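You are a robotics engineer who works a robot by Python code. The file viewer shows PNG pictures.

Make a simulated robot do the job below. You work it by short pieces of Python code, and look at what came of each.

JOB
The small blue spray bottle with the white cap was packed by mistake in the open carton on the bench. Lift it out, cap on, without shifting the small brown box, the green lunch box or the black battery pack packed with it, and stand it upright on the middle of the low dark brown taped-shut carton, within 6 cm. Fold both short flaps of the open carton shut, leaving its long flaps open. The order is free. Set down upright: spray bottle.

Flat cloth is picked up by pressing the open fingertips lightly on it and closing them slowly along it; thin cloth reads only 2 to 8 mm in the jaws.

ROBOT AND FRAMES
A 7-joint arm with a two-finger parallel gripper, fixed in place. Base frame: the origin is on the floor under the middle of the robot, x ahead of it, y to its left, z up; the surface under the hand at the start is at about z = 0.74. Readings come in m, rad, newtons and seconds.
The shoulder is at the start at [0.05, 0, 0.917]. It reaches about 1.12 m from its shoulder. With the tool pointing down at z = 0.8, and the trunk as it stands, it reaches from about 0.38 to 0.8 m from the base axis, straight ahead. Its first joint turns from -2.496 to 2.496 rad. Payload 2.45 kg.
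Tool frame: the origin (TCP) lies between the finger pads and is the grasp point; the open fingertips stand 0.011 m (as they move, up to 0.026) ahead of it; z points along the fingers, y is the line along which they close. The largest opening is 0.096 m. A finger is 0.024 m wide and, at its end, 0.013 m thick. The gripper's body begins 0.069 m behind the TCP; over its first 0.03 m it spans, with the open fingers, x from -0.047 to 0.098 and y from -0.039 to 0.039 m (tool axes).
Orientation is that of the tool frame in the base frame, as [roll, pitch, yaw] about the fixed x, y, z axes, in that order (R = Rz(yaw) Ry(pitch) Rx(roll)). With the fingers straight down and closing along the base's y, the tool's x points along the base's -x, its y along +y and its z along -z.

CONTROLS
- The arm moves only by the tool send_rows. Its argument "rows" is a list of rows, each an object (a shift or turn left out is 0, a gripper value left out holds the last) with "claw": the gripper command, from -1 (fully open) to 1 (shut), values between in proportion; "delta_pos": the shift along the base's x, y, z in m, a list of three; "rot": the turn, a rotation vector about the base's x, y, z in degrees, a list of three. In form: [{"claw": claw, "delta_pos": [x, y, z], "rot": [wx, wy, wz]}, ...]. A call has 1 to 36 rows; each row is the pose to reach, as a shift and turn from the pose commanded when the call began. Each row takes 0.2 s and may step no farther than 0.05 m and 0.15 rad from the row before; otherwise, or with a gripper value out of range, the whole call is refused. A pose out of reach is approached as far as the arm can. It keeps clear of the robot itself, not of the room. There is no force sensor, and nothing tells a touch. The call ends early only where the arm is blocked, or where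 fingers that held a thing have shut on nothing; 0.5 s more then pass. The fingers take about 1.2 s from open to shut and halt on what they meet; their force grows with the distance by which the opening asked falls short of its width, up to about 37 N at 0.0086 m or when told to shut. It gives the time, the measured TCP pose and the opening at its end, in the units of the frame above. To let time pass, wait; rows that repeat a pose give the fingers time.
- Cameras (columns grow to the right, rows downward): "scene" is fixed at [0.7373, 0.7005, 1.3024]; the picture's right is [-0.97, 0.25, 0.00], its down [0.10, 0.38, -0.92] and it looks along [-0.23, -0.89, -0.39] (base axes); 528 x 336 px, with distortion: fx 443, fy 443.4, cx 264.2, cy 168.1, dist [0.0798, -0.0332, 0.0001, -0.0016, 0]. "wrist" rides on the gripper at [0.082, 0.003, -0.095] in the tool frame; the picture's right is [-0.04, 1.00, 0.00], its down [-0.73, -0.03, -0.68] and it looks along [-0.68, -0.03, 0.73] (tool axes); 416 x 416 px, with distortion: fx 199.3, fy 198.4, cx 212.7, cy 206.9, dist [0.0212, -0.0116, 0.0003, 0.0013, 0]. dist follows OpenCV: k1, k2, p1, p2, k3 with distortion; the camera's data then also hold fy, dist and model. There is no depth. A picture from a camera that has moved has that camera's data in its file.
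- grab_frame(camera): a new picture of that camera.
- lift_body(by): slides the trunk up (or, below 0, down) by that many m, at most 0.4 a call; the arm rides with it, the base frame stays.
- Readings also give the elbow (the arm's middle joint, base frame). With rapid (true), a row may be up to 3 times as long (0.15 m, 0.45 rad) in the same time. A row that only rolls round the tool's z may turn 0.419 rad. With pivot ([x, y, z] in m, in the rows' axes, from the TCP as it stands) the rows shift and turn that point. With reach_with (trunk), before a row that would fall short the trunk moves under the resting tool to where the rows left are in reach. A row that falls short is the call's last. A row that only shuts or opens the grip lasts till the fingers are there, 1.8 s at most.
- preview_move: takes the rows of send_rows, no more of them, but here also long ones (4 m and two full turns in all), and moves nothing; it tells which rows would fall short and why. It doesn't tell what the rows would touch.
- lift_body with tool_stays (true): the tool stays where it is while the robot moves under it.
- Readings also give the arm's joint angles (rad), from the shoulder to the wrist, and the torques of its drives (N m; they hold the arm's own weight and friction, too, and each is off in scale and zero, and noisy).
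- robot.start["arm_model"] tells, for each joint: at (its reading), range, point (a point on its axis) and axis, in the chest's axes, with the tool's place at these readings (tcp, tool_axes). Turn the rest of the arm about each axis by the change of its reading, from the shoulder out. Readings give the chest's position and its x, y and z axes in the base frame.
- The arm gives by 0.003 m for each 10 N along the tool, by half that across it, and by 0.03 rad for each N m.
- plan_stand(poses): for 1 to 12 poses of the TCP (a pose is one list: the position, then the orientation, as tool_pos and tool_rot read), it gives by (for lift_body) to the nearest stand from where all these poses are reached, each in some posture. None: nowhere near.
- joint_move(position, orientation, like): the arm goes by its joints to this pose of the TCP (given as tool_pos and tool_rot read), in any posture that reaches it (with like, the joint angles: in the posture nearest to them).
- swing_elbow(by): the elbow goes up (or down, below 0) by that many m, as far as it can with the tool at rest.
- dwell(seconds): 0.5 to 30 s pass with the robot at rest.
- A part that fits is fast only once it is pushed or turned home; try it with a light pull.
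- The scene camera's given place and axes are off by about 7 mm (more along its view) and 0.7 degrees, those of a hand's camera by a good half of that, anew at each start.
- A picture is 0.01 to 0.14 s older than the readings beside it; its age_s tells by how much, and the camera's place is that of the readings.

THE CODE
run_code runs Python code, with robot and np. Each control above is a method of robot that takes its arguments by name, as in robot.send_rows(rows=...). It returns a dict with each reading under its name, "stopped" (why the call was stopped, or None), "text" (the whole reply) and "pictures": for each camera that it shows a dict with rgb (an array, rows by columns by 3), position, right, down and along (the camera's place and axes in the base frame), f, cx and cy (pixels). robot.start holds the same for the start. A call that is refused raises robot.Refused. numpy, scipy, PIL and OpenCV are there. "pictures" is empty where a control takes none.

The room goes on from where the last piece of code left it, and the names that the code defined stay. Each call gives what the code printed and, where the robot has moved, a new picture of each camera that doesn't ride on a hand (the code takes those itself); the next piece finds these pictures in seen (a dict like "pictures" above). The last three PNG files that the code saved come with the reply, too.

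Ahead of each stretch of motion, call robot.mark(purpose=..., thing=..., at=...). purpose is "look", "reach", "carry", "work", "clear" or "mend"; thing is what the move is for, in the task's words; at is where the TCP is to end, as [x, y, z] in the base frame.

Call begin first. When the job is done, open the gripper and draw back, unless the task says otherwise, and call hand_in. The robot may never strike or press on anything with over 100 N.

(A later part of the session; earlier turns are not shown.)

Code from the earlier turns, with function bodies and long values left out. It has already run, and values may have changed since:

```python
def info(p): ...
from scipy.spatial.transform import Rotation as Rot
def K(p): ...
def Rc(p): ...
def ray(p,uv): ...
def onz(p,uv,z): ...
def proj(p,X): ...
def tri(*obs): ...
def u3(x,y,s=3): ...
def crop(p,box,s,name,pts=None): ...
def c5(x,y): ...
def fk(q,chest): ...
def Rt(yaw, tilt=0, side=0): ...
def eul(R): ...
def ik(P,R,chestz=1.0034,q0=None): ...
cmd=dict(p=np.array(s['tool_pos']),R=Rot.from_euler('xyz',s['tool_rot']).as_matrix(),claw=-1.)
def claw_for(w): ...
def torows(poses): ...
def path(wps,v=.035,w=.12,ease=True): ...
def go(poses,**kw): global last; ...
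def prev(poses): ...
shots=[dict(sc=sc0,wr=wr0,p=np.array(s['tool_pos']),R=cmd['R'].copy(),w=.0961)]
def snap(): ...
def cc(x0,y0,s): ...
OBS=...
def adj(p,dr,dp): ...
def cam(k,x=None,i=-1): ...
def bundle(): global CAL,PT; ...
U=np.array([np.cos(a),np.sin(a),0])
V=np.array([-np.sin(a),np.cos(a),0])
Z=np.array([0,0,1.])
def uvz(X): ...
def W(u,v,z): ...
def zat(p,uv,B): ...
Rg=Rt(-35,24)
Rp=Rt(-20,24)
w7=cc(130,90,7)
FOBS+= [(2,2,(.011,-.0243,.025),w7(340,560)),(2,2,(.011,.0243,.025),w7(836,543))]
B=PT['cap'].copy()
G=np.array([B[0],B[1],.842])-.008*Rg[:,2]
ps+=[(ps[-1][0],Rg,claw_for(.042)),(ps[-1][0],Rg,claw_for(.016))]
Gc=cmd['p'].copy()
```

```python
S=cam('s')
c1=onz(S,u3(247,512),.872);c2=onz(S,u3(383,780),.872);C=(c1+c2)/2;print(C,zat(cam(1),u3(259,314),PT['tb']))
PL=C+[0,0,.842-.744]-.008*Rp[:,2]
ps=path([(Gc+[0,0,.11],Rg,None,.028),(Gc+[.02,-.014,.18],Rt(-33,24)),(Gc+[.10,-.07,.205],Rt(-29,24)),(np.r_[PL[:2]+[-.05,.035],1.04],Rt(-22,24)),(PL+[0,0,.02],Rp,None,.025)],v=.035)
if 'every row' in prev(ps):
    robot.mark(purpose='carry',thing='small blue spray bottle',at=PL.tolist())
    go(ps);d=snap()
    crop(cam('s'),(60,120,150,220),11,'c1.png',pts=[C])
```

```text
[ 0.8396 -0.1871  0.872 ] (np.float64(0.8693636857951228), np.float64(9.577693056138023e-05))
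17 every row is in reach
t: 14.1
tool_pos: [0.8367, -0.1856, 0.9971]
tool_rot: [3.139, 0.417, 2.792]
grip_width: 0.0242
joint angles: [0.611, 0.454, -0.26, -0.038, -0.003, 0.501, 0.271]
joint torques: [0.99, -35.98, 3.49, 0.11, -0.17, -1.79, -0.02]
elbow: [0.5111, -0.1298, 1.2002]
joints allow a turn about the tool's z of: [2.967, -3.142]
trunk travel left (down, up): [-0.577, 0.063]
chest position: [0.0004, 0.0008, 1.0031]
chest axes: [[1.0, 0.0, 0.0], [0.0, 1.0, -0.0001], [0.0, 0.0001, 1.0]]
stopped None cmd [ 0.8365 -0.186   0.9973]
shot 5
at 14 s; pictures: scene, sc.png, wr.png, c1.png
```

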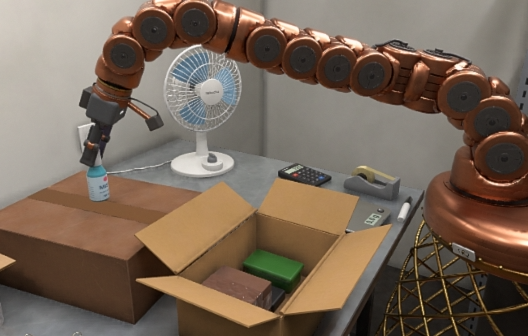

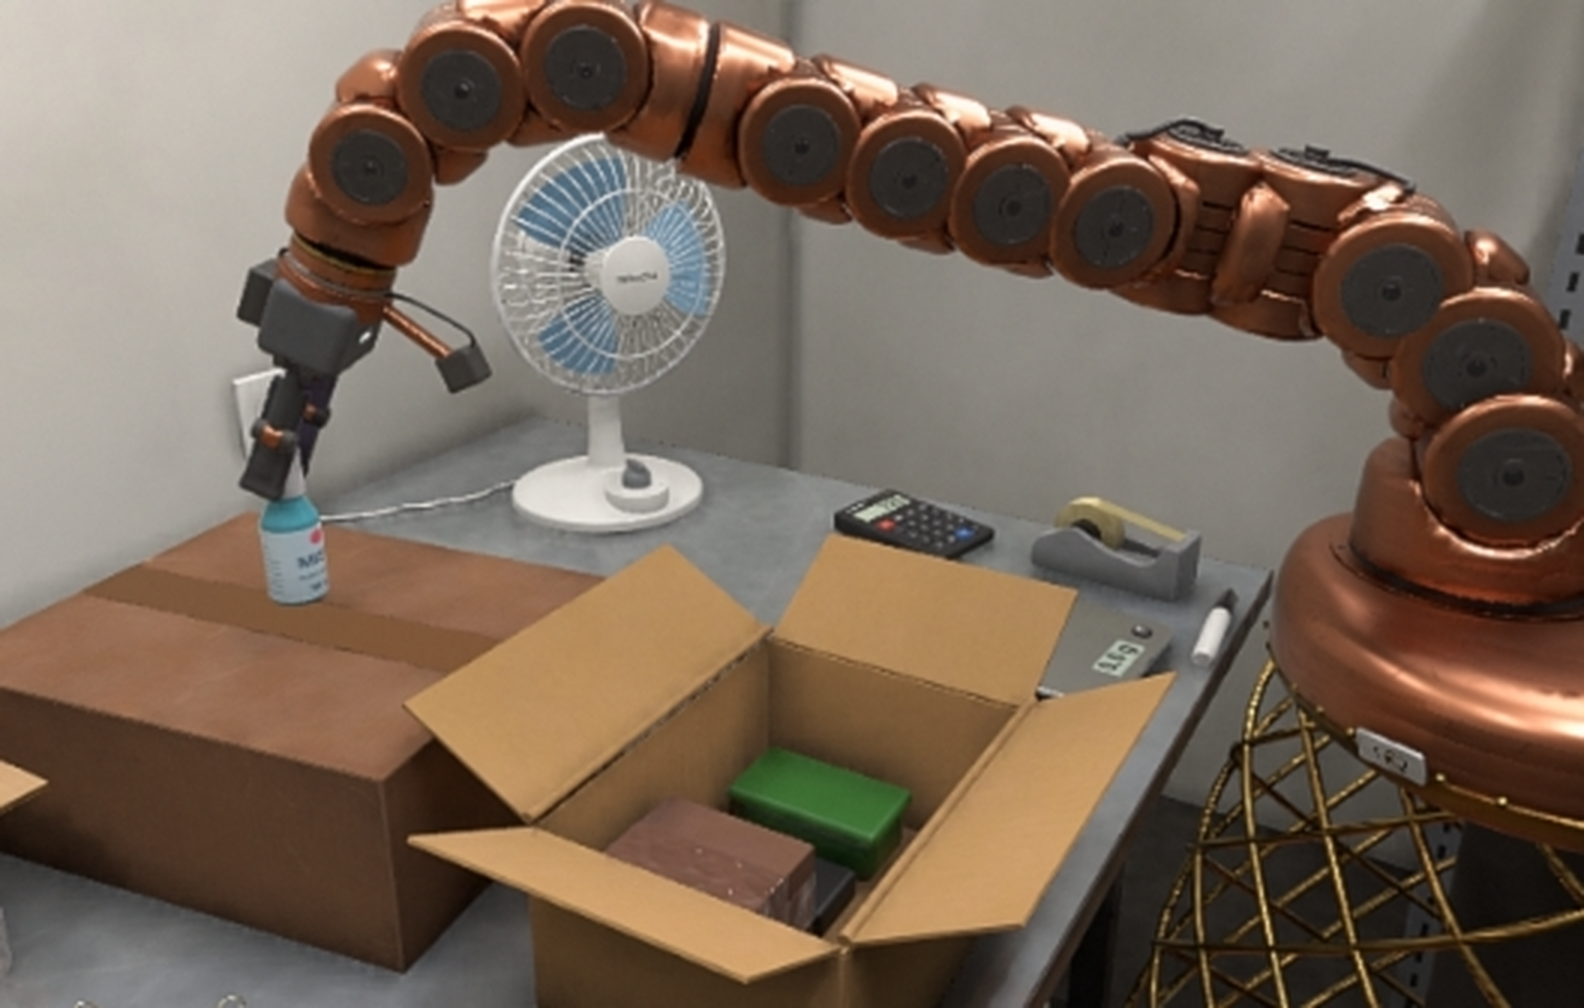

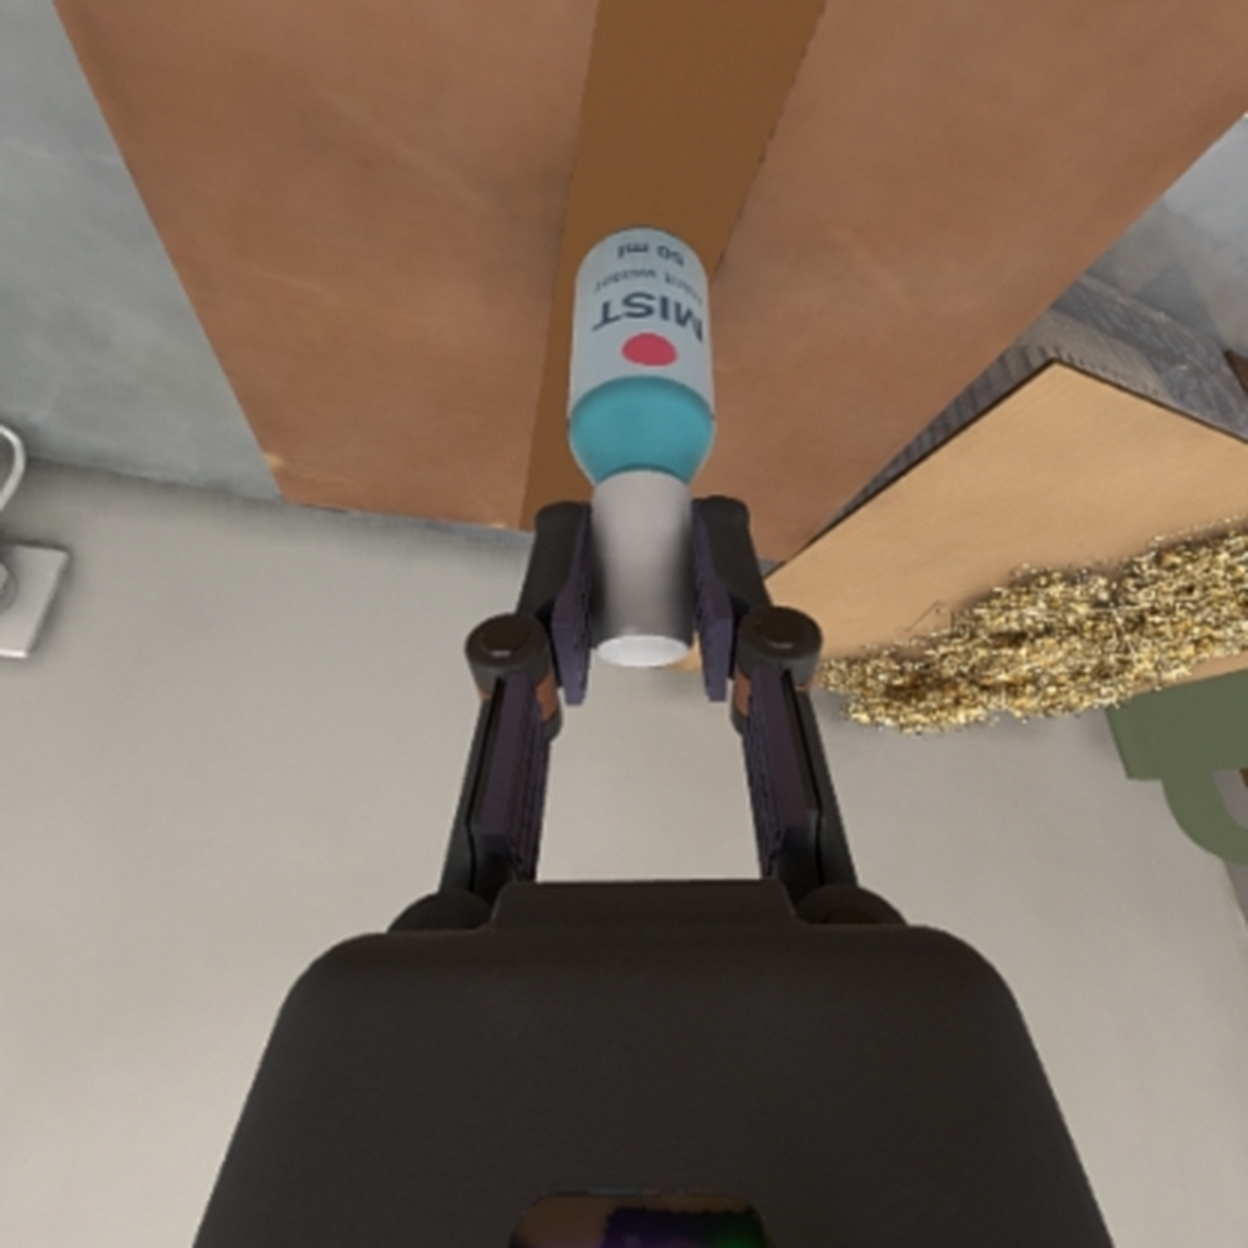

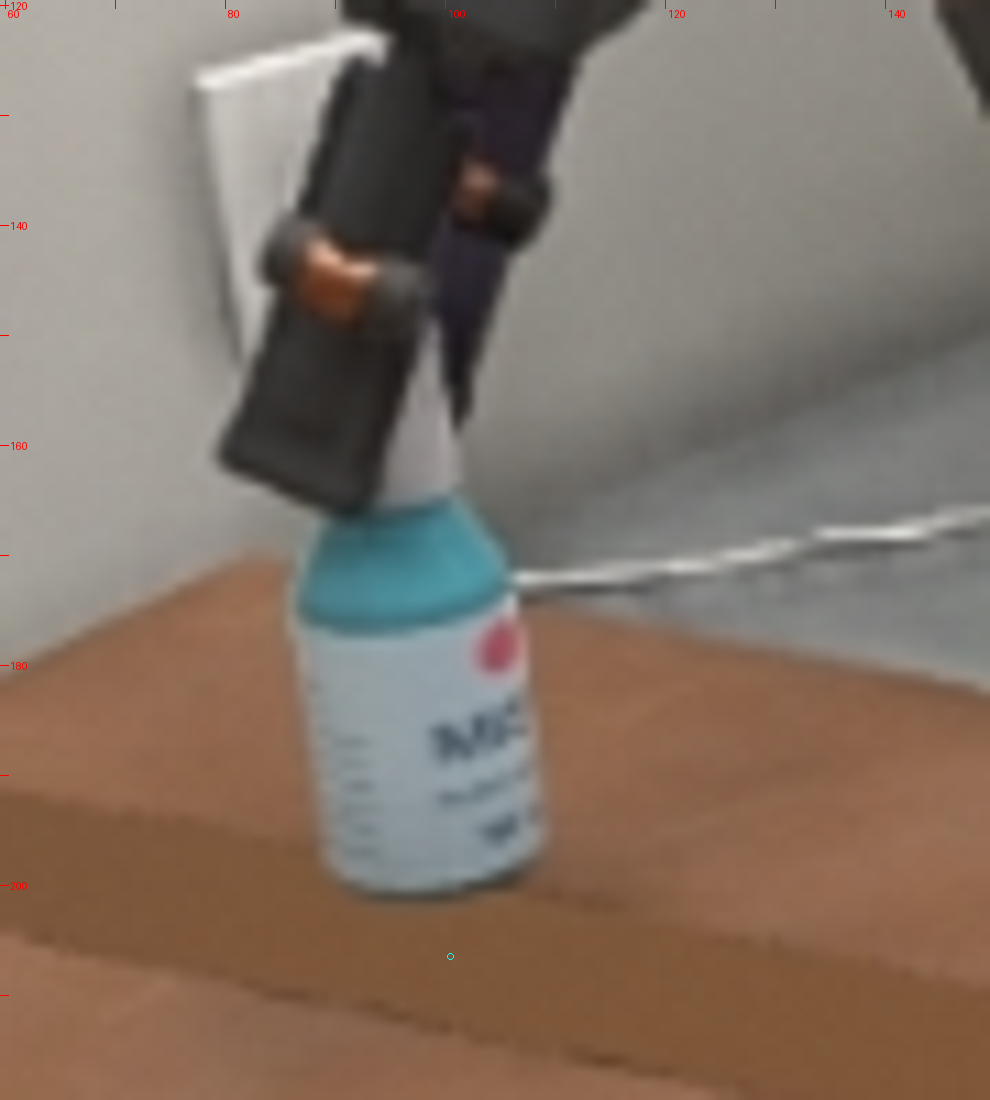

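```python
k11=cc(60,120,11)
OBS['tt'].append((5,u3(285,501)))
OBS['dot']=[('s',k11(502,645)),(5,u3(649,349))]
FOBS+=[('s',5,(0,.024,.025),k11(288,490))]
r=bundle()
S=cam('s');W5=cam(5);W1=cam(1)
print(PT['tt'],PT['tb'],PT['cap'],PT['dot'],zat(W1,u3(259,314),PT['tb']))
def plane(p,a,b):
    o,d1=ray(p,a);_,d2=ray(p,b);n=np.cross(d1,d2);return o,n/np.linalg.norm(n)
def hit(p,uv,pl):
    o,dd=ray(p,uv);return o+dd*((pl[0]-o)@pl[1])/(dd@pl[1])
pl1=plane(W5,u3(598,2),u3(523,520));pl2=plane(W5,u3(827,2),u3(718,275))
print([hit(S,k11(*uv),pl1) for uv in[(20,791),(300,840),(620,907),(970,980)]])
print([hit(S,k11(*uv),pl2) for uv in[(20,935),(300,1002),(600,1067)]])
h3,h5=shots[3],shots[5]
Bn=h5['p']+h5['R']@h3['R'].T@(PT['cap']-h3['p']);print(Bn)
toc=S['position']-Bn;toc[2]=0;toc/=np.linalg.norm(toc)
print('bottom',zat(S,k11(440,905),Bn+toc*.017))
print([onz(W5,u3(*uv),.872) for uv in[(285,501),(786,562)]])
```

```text
cal [-0.0118  0.0081 -0.0129 -0.0038  0.0019 -0.0035 -0.0043 -0.005  -0.0029
  0.0049 -0.0035 -0.0013] rms 0.6879333043197166 max 3.2747961168219795
[ 0.8952 -0.3979  0.8735] [ 0.6199 -0.1925  0.7387] [0.58   0.0021 0.8567] [ 0.8231 -0.1788  0.9369] (np.float64(0.8691713583885081), np.float64(3.173697701264833e-05))
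[array([ 0.9253, -0.2766,  0.8754]), array([ 0.8705, -0.2367,  0.8764]), array([ 0.8105, -0.1928,  0.8751]), array([ 0.7477, -0.1469,  0.874 ])]
[array([ 0.9164, -0.2089,  0.8755]), array([ 0.8652, -0.1715,  0.8732]), array([ 0.8123, -0.1332,  0.8721])]
[ 0.8402 -0.1849  1.0041]
bottom (np.float64(0.8913381835562859), np.float64(0.0007707306916017798))
[array([ 0.8973, -0.4009,  0.872 ]), array([ 1.0649, -0.1779,  0.872 ])]
at 14 s; pictures: none, as the robot has not moved
```

```python
tg=cmd['p']+[0,0,-.0205]
robot.mark(purpose='carry',thing='small blue spray bottle',at=tg.tolist())
go([(cmd['p']+[0,0,-z],Rp,cmd['claw']) for z in(.006,.013,.018,.0205)]);d=snap()
crop(cam('s'),(60,120,150,220),11,'c1.png',pts=[C])
```

```text
t: 15.3
tool_pos: [0.8361, -0.1866, 0.9797]
tool_rot: [-3.141, 0.42, 2.794]
grip_width: 0.0242
joint angles: [0.639, 0.447, -0.279, -0.014, 0.01, 0.471, 0.281]
joint torques: [2.13, 4.02, 3.62, 8.17, 0.14, 4.16, -0.06]
elbow: [0.5067, -0.1332, 1.2004]
joints allow a turn about the tool's z of: [2.967, -3.142]
trunk travel left (down, up): [-0.577, 0.063]
chest position: [-0.0, 0.0009, 1.0033]
chest axes: [[1.0, 0.0001, 0.0004], [-0.0001, 1.0, -0.0002], [-0.0004, 0.0002, 1.0]]
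stopped None cmd [ 0.8365 -0.186   0.9768]
shot 6
at 15 s; pictures: scene, sc.png, wr.png, c1.png
```

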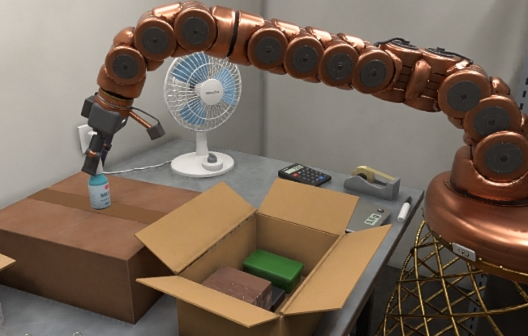

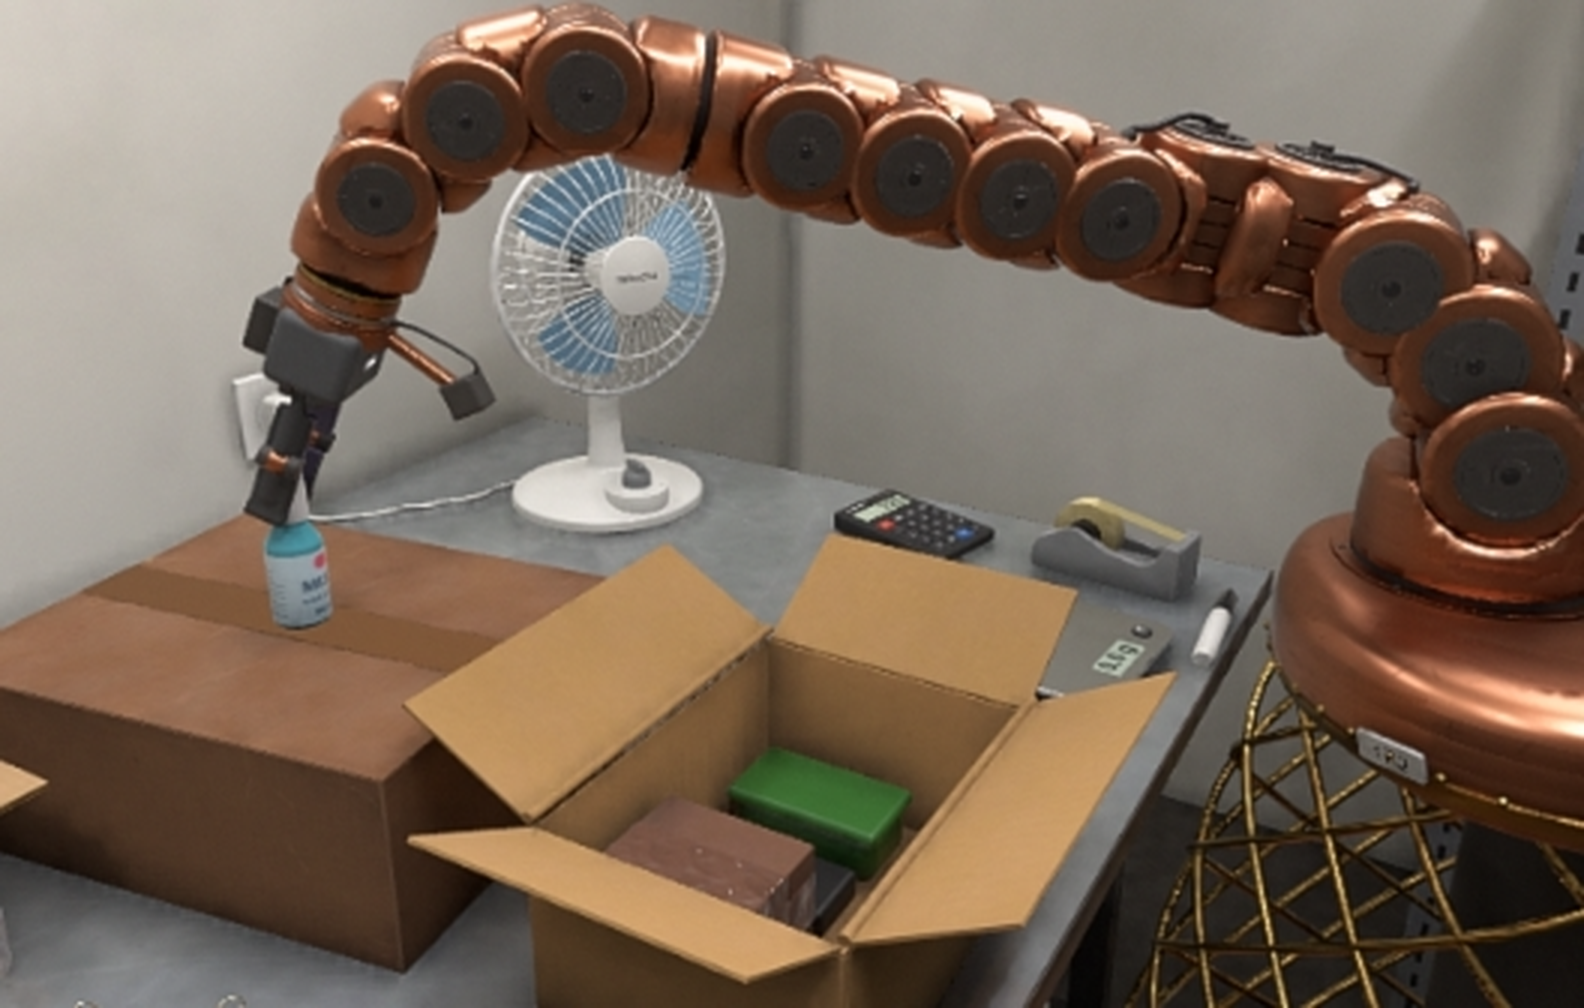

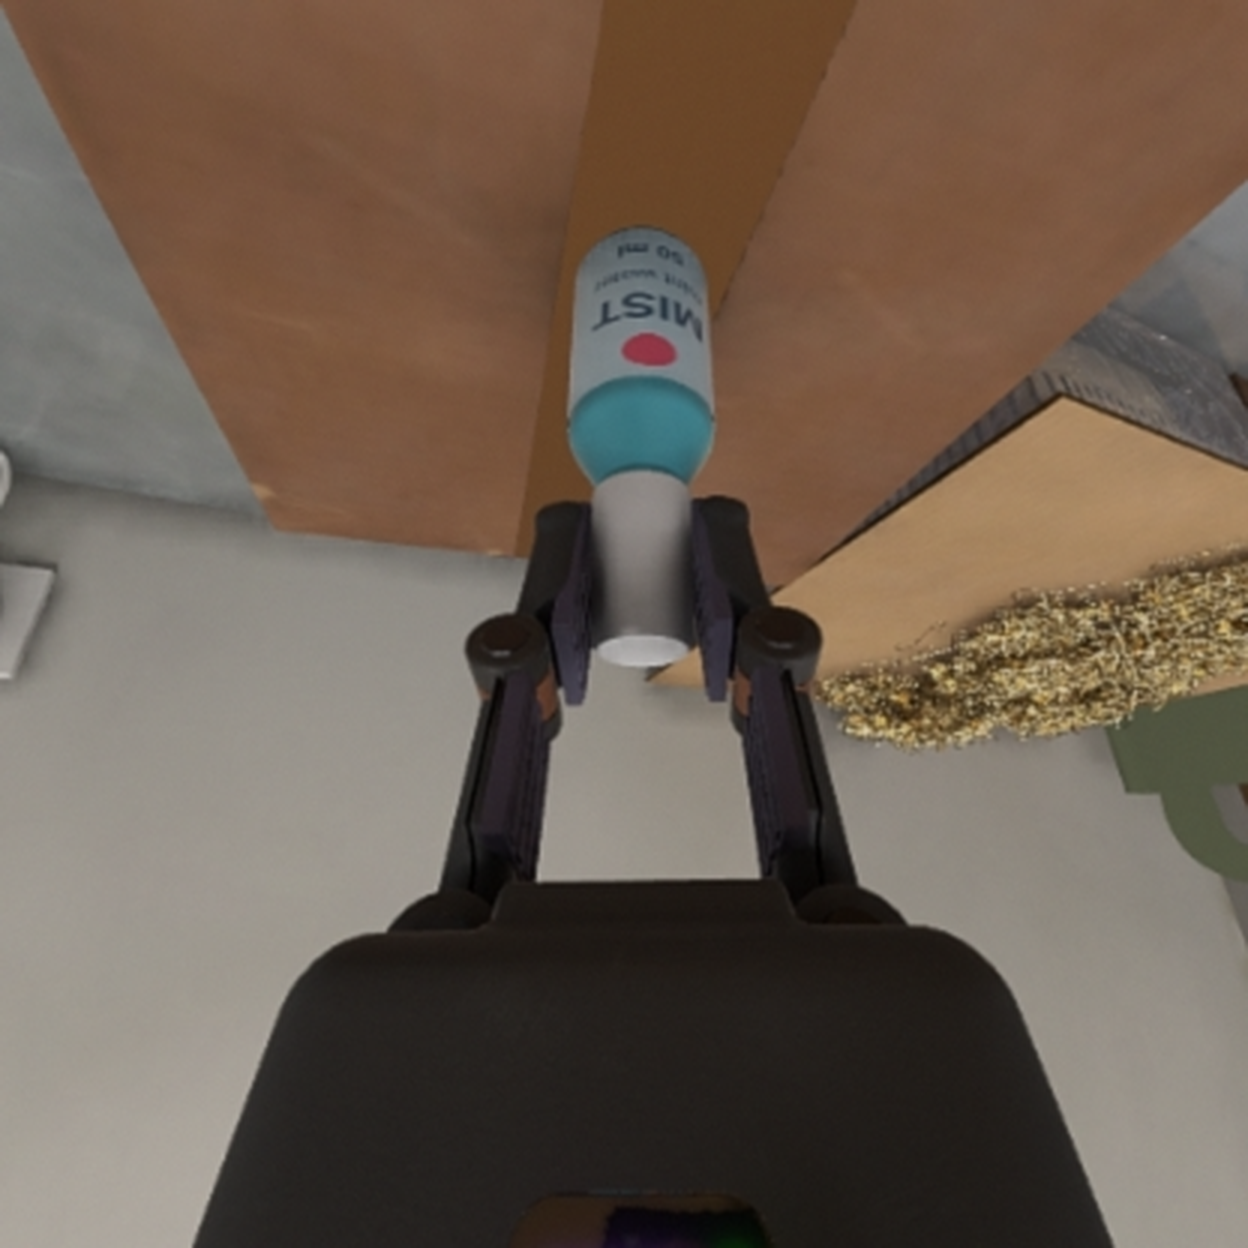

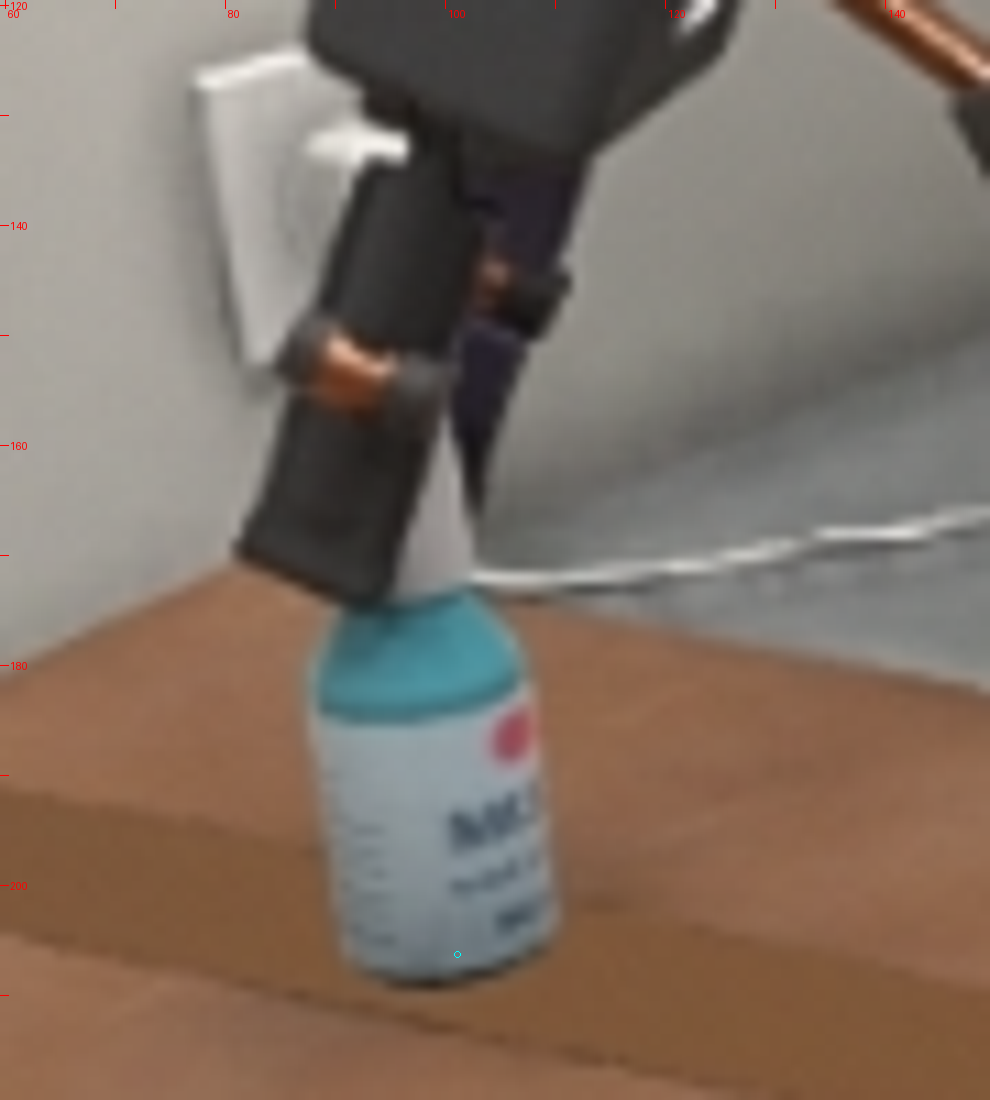

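```python
for n in('S1A','S2B','hA','hD','LA','LB'): print(n,uvz(PT[n]))
S=cam('s')
hS1=tri((cam(2),u3(303,533)),(cam(3),u3(193,698)),(cam(4),u3(222,592)),(S,c5(686,262)));print(uvz(hS1[0]),hS1[1])
hS2=tri((cam(2),u3(997,571)),(cam(3),u3(1110,714)),(cam(4),u3(1075,625)),(S,c5(288,578)));print(uvz(hS2[0]),hS2[1])
def flap_poses(u0,sg,v,alpha,phis,zh=.862,L=.097,fw=0,yaw=-44.9):
    # sg=+1: inward is +U. contact on finger back, half thickness .012, tip .025 ahead of TCP
    out=[]
    for ph in phis:
        al=alpha(ph);R=Rot.from_rotvec(-sg*np.radians(al)*V).as_matrix()@Rt(yaw,fw)
        e=np.cos(np.radians(ph))*sg*U+np.sin(np.radians(ph))*Z;nrm=-np.sin(np.radians(ph))*sg*U+np.cos(np.radians(ph))*Z
        H=W(u0,v,zh)+.0015*nrm
        if ph>90+al:
            l=np.interp(ph,[115,153],[.021,.029]);p=H+L*e-R@np.array([0,sg*.012,.025-l])
        else: p=H+(L-.021)*e-R@np.array([0,sg*.012,.025])
        out.append((p,R,1.))
    return out
phis=[153,143,131,118,104,90,76,62,48,34,21,10,3]
for a0 in(15,25,35):
  for v in(.06,.095):
    f1=flap_poses(.001,1,v,lambda ph:np.interp(ph,[10,140],[3,a0]),phis)
    print('S1',a0,v,f1[0][0],f1[0][1][:,2]);prev([(cmd['p']+[-.05,0,.07],Rp,0)]+f1)
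for a0 in(0,8,15,25):
  for v in(.095,.14):
    f2=flap_poses(.253,-1,v,lambda ph:np.interp(ph,[10,140],[3,a0]),phis)
    print('S2',a0,v,f2[0][0]);prev([(cmd['p']+[-.05,0,.07],Rp,0),f1[-1]]+f2)
```

```text
S1A [-0.0855  0.0006  0.9067]
S2B [0.3393 0.0004 0.9079]
hA [-0.0009  0.0009  0.8665]
hD [-0.0007  0.1911  0.8672]
LA [-0.0012 -0.0867  0.9124]
LB [ 0.2546 -0.086   0.9126]
[-0.0017 -0.0004  0.8586] [0.0012, 0.0008, 0.0006, 0.0005]
[0.2537 0.0001 0.8596] [0.0016, 0.0011, 0.001, 0.001]
S1 15 0.06 [ 0.4188 -0.1266  0.8977] [ 0.1827  0.1833 -0.9659]
14 every row is in reach
S1 15 0.095 [ 0.394  -0.1019  0.8977] [ 0.1827  0.1833 -0.9659]
14 every row is in reach
S1 25 0.06 [ 0.4197 -0.1256  0.896 ] [ 0.2983  0.2994 -0.9063]
14 every row is in reach
S1 25 0.095 [ 0.3949 -0.1009  0.896 ] [ 0.2983  0.2994 -0.9063]
14 every row is in reach
S1 35 0.06 [ 0.4209 -0.1245  0.8945] [ 0.4049  0.4063 -0.8192]
14 every row is in reach
S1 35 0.095 [ 0.3961 -0.0998  0.8945] [ 0.4049  0.4063 -0.8192]
14 would fall short: row 2 (row 2: joint 4 at its end (1 is at the shoulder); short by 0.01 m and 0.017 rad; another posture of the arm reaches the last pose; with reach_with the robot looks for a place from which the rows are in reach)
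S2 0 0.095 [0.7108 0.216  0.9007]
15 every row is in reach
S2 0 0.14 [0.6789 0.2477 0.9007]
15 every row is in reach
S2 8 0.095 [0.7103 0.2155 0.8991]
15 every row is in reach
S2 8 0.14 [0.6784 0.2473 0.8991]
15 every row is in reach
S2 15 0.095 [0.7097 0.2149 0.8977]
15 would fall short: row 3, 4, 5 (row 3: joint 6 at its end (1 is at the shoulder); short by 0.014 m and 0.017 rad; another posture of the arm reaches the last pose; with reach_with the robot looks for a place from which the rows are in reach)
S2 15 0.14 [0.6779 0.2467 0.8977]
15 every row is in reach
S2 25 0.095 [0.7088 0.214  0.896 ]
15 would fall short: row 3, 4, 5, 6, 7 (row 3: joint 6 at its end (1 is at the shoulder); short by 0.046 m and 0.07 rad; another posture of the arm reaches the last pose; with reach_with the robot looks for a place from which the rows are in reach)
S2 25 0.14 [0.6769 0.2457 0.896 ]
15 would fall short: row 3, 4, 5, 6 (row 3: joint 6 at its end (1 is at the shoulder); short by 0.036 m and 0.052 rad; another posture of the arm reaches the last pose; with reach_with the robot looks for a place from which the rows are in reach)
at 15 s; pictures: scene
```

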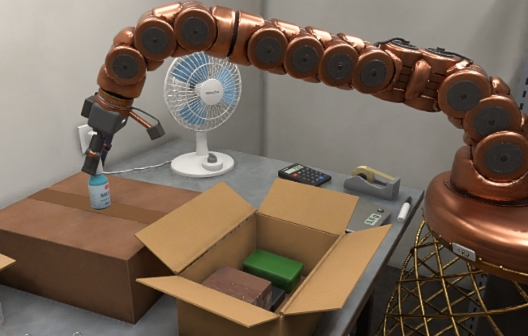

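```python
p0=cmd['p'].copy();pr=p0+[0,0,.0025];pb=pr-.06*Rp[:,2]+[-.012,.004,0]
robot.mark(purpose='clear',thing='small blue spray bottle',at=pb.tolist())
co=claw_for(.048)
go([(pr,Rp,claw_for(.022)),(pr,Rp,co)]+[(pr+(pb-pr)*f,Rp,co) for f in(.2,.6,1)])
phis=[151,143,132,119,105,91,77,63,49,35,22,11,4]
f1=flap_poses(-.001,1,.07,lambda ph:np.interp(ph,[10,140],[3,26]),phis,zh=.860,L=.0966)
R1=f1[0][1];A1=f1[0][0]-.012*U-.003*Z
ps=path([([.66,-.16,1.035],Rt(-32,10,8),1.),(A1+[.05,-.015,.10],Rt(-43,1,21),1.),(A1-.045*R1[:,2],R1,1.,.035),(A1,R1,1.,.025)],v=.042)
if 'every row' in prev(ps):
    robot.mark(purpose='reach',thing='short flap of the open carton',at=A1.tolist())
    go(ps);d=snap()
```

```text
t: 17.2
tool_pos: [0.8012, -0.1743, 1.0326]
tool_rot: [-3.141, 0.422, 2.794]
grip_width: 0.0482
joint angles: [0.75, 0.361, -0.344, 0.051, 0.19, 0.449, 0.286]
joint torques: [0.7, -31.53, 8.33, -3.71, -0.14, -1.07, -0.09]
elbow: [0.4697, -0.1209, 1.2677]
joints allow a turn about the tool's z of: [2.793, -3.316]
trunk travel left (down, up): [-0.577, 0.063]
chest position: [0.0006, 0.0007, 1.0035]
chest axes: [[1.0, 0.0001, -0.0002], [-0.0001, 1.0, 0.0], [0.0002, 0.0, 1.0]]
stopped None cmd [ 0.8016 -0.1736  1.0341]
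15 every row is in reach
t: 20.7
tool_pos: [0.4034, -0.1257, 0.8943]
tool_rot: [2.691, 0.001, 2.359]
grip_width: 0.0
joint angles: [0.67, 0.11, 0.129, 0.618, 0.599, 0.126, -0.539]
joint torques: [1.49, -16.69, 2.39, -1.55, 0.44, 0.34, -0.13]
elbow: [0.2353, -0.2012, 1.3342]
joints allow a turn about the tool's z of: [4.014, -3.84]
trunk travel left (down, up): [-0.577, 0.063]
chest position: [0.0004, 0.0007, 1.0035]
chest axes: [[1.0, -0.0001, 0.0], [0.0001, 1.0, 0.0], [0.0, 0.0, 1.0]]
stopped None cmd [ 0.4041 -0.1272  0.894 ]
shot 7
at 21 s; pictures: scene, sc.png, wr.png
```

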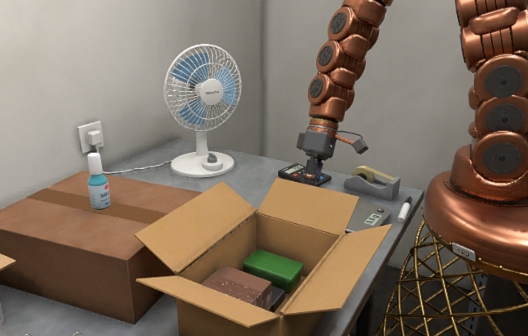

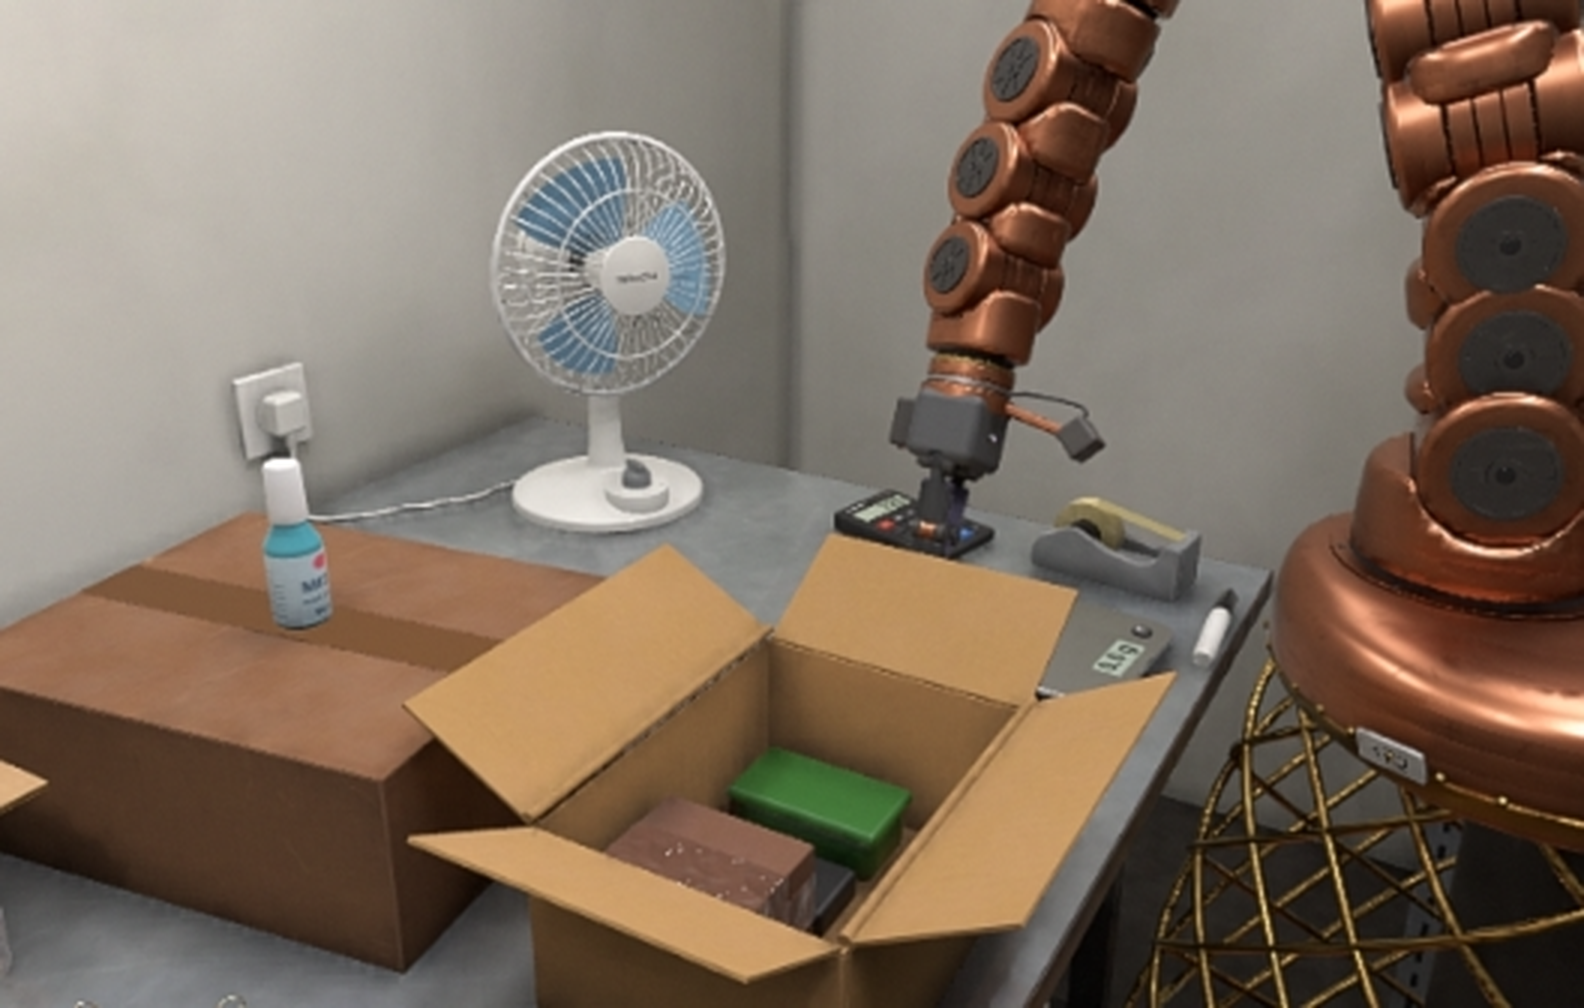

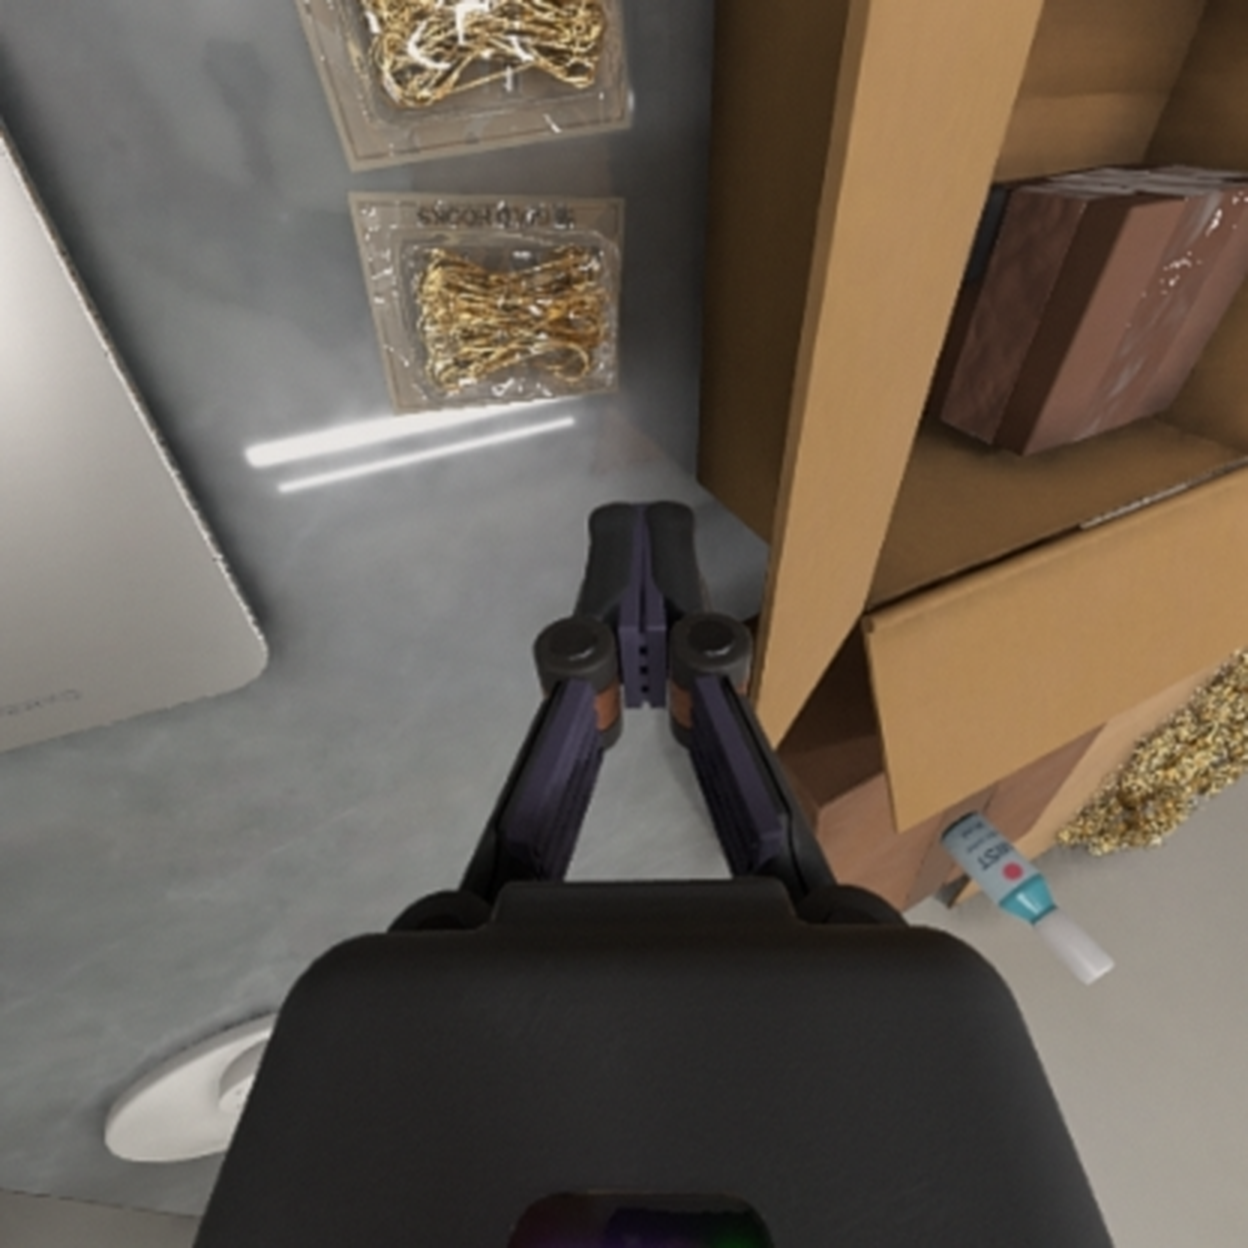

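```python
print(proj(cam(7),[W(-.0855,.12,.9067),W(-.0855,.07,.9067)])*3+1)
f1=flap_poses(-.001,1,.07,lambda ph:np.interp(ph,[10,140],[3,26]),[151,144,134,122,108,94,80,66,52,38,25,14,6,2],zh=.860,L=.0966)
if 'every row' in prev(f1):
    robot.mark(purpose='work',thing='short flap of the open carton',at=f1[-1][0].tolist())
    go(f1);d=snap()
```

```text
[[807.7839 395.6511]
 [770.6631 624.1015]]
14 every row is in reach
t: 24.0
tool_pos: [0.5222, -0.0084, 0.8886]
tool_rot: [3.09, 0.002, 2.358]
grip_width: 0.0
joint angles: [0.255, 0.159, -0.344, 0.473, 0.904, 0.283, 0.218]
joint torques: [0.2, -20.38, 6.63, -2.38, 0.31, 0.07, -0.11]
elbow: [0.3761, 0.0591, 1.3093]
joints allow a turn about the tool's z of: [2.793, -4.189]
trunk travel left (down, up): [-0.577, 0.063]
chest position: [0.0004, 0.0008, 1.0031]
chest axes: [[1.0, 0.0, 0.0], [0.0, 1.0, -0.0001], [0.0, 0.0001, 1.0]]
stopped None cmd [ 0.5231 -0.0077  0.8885]
shot 8
at 24 s; pictures: scene, sc.png, wr.png
```

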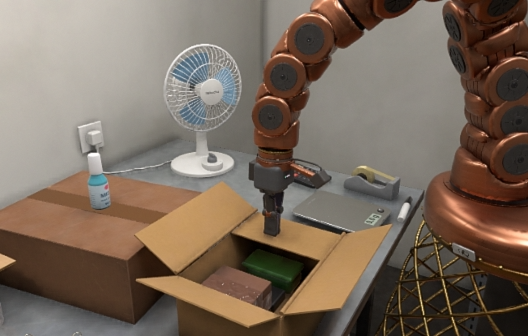

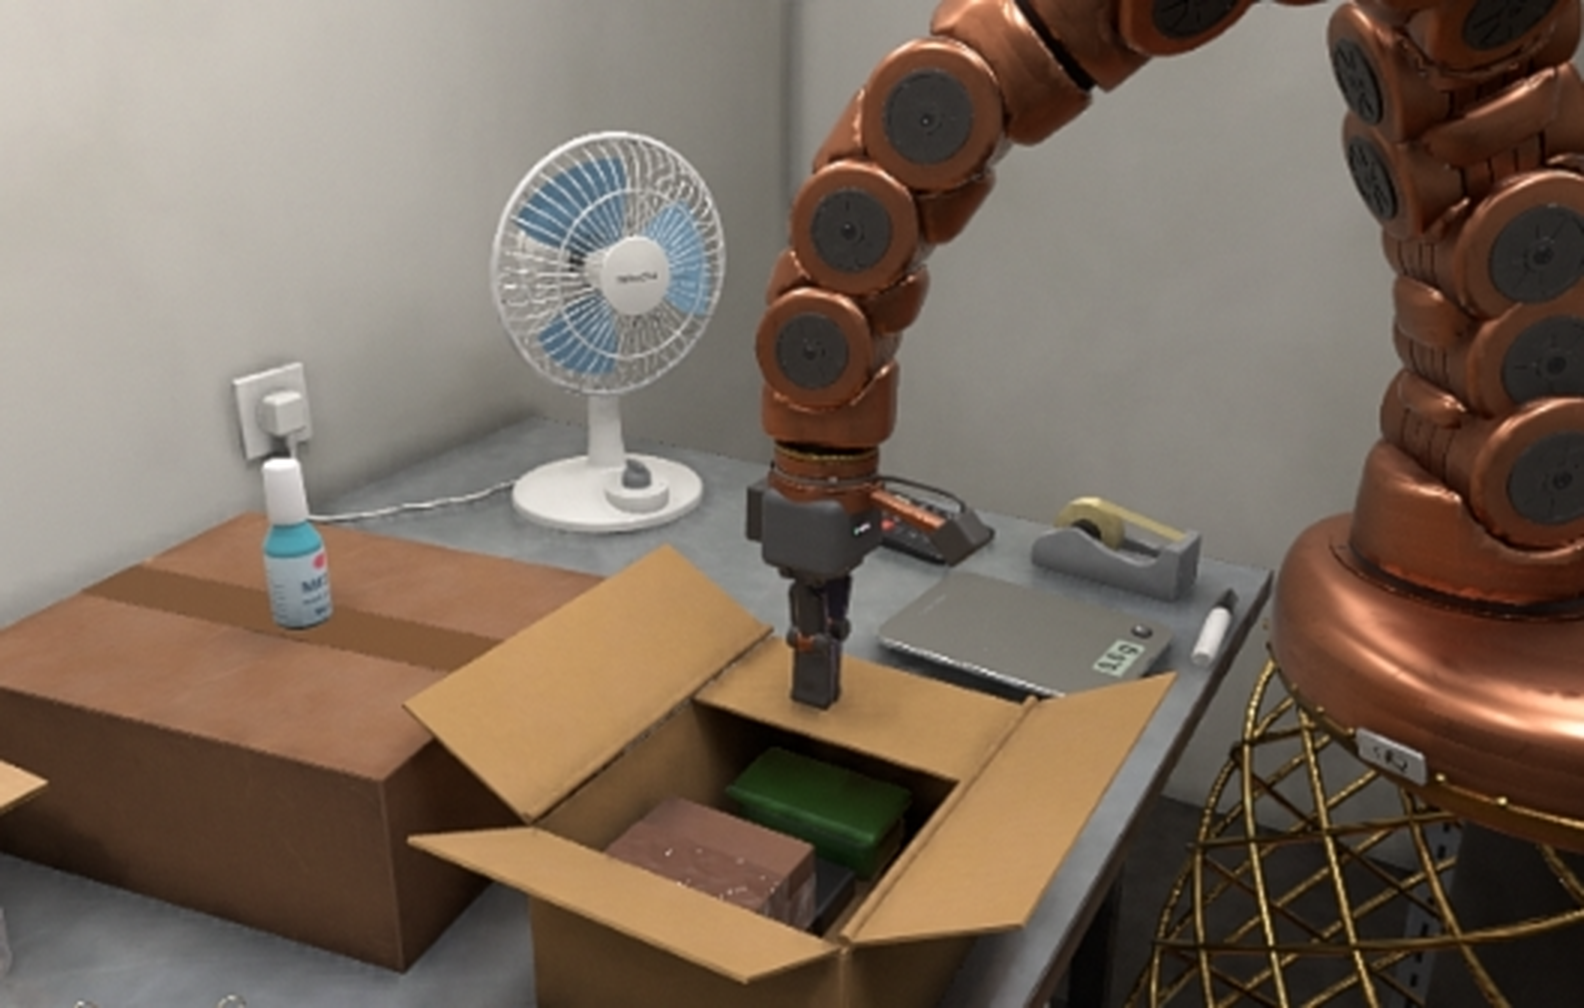

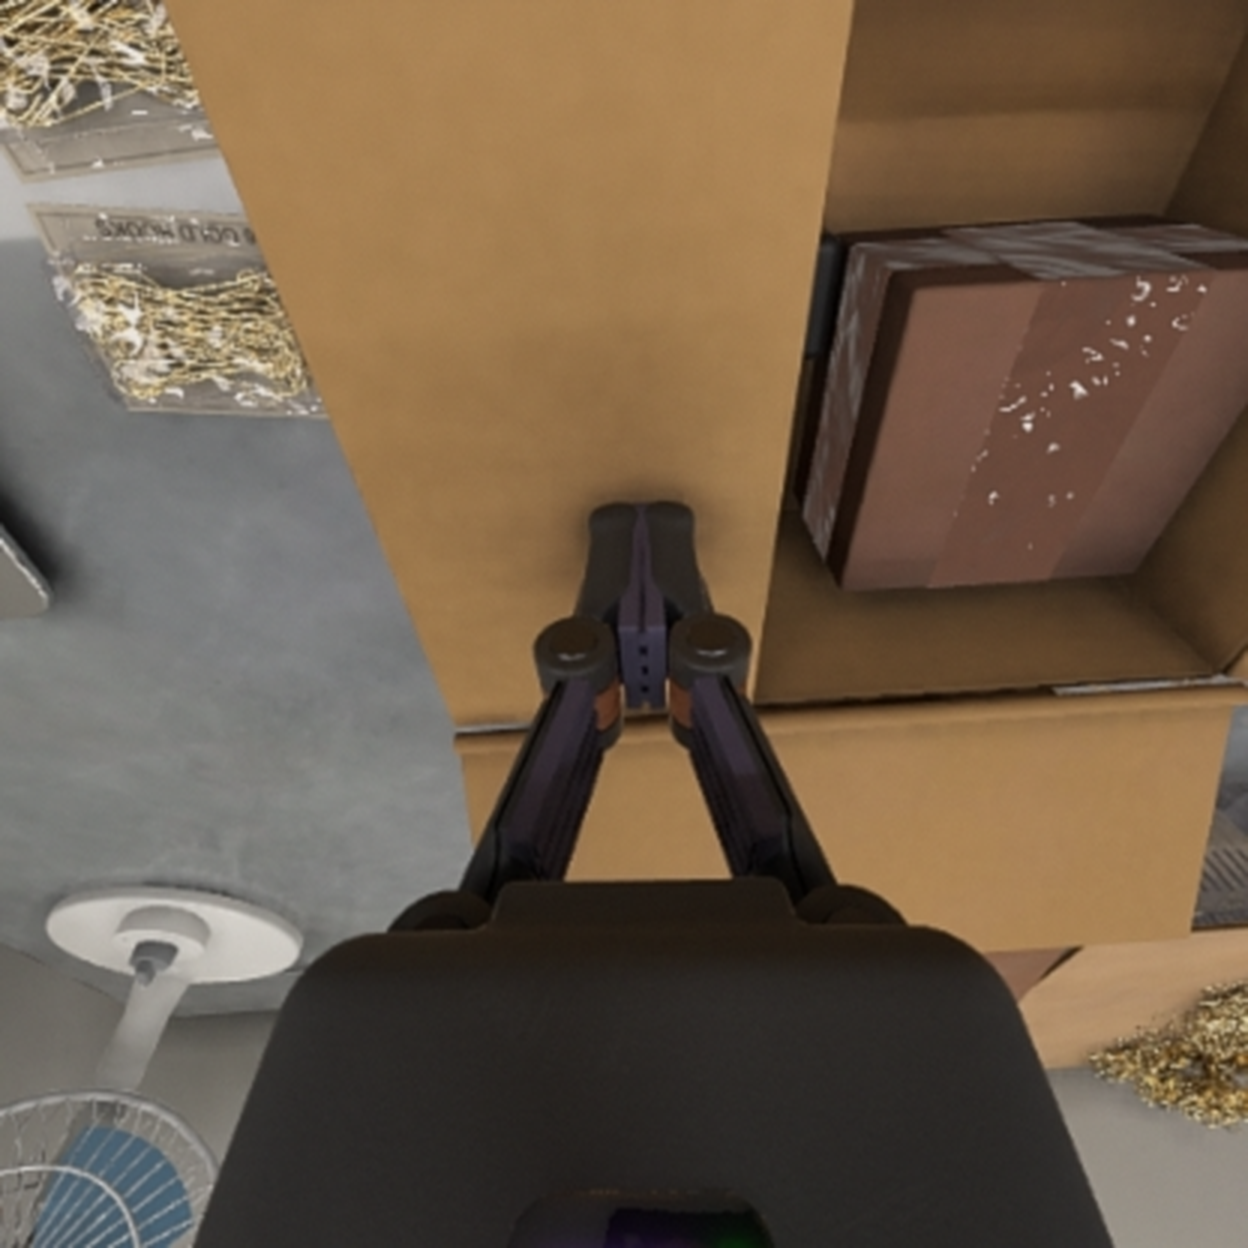

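```python
X,e=tri((cam(8),u3(756,706)),(cam('s'),u3(695,698)));print(uvz(X),e)
print(uvz(hit(cam(8),u3(756,706),(W(0,.0005,0),V))),uvz(hit(cam(8),u3(453,727),(W(0,.0005,0),V))))
crop(cam('s'),(215,195,355,275),10,'c1.png')
```

```text
[0.0968 0.0015 0.8602] [0.0007, 0.0007]
[0.0972 0.0005 0.8586] [-0.0042  0.0005  0.8586]
at 24 s; pictures: c1.png
```

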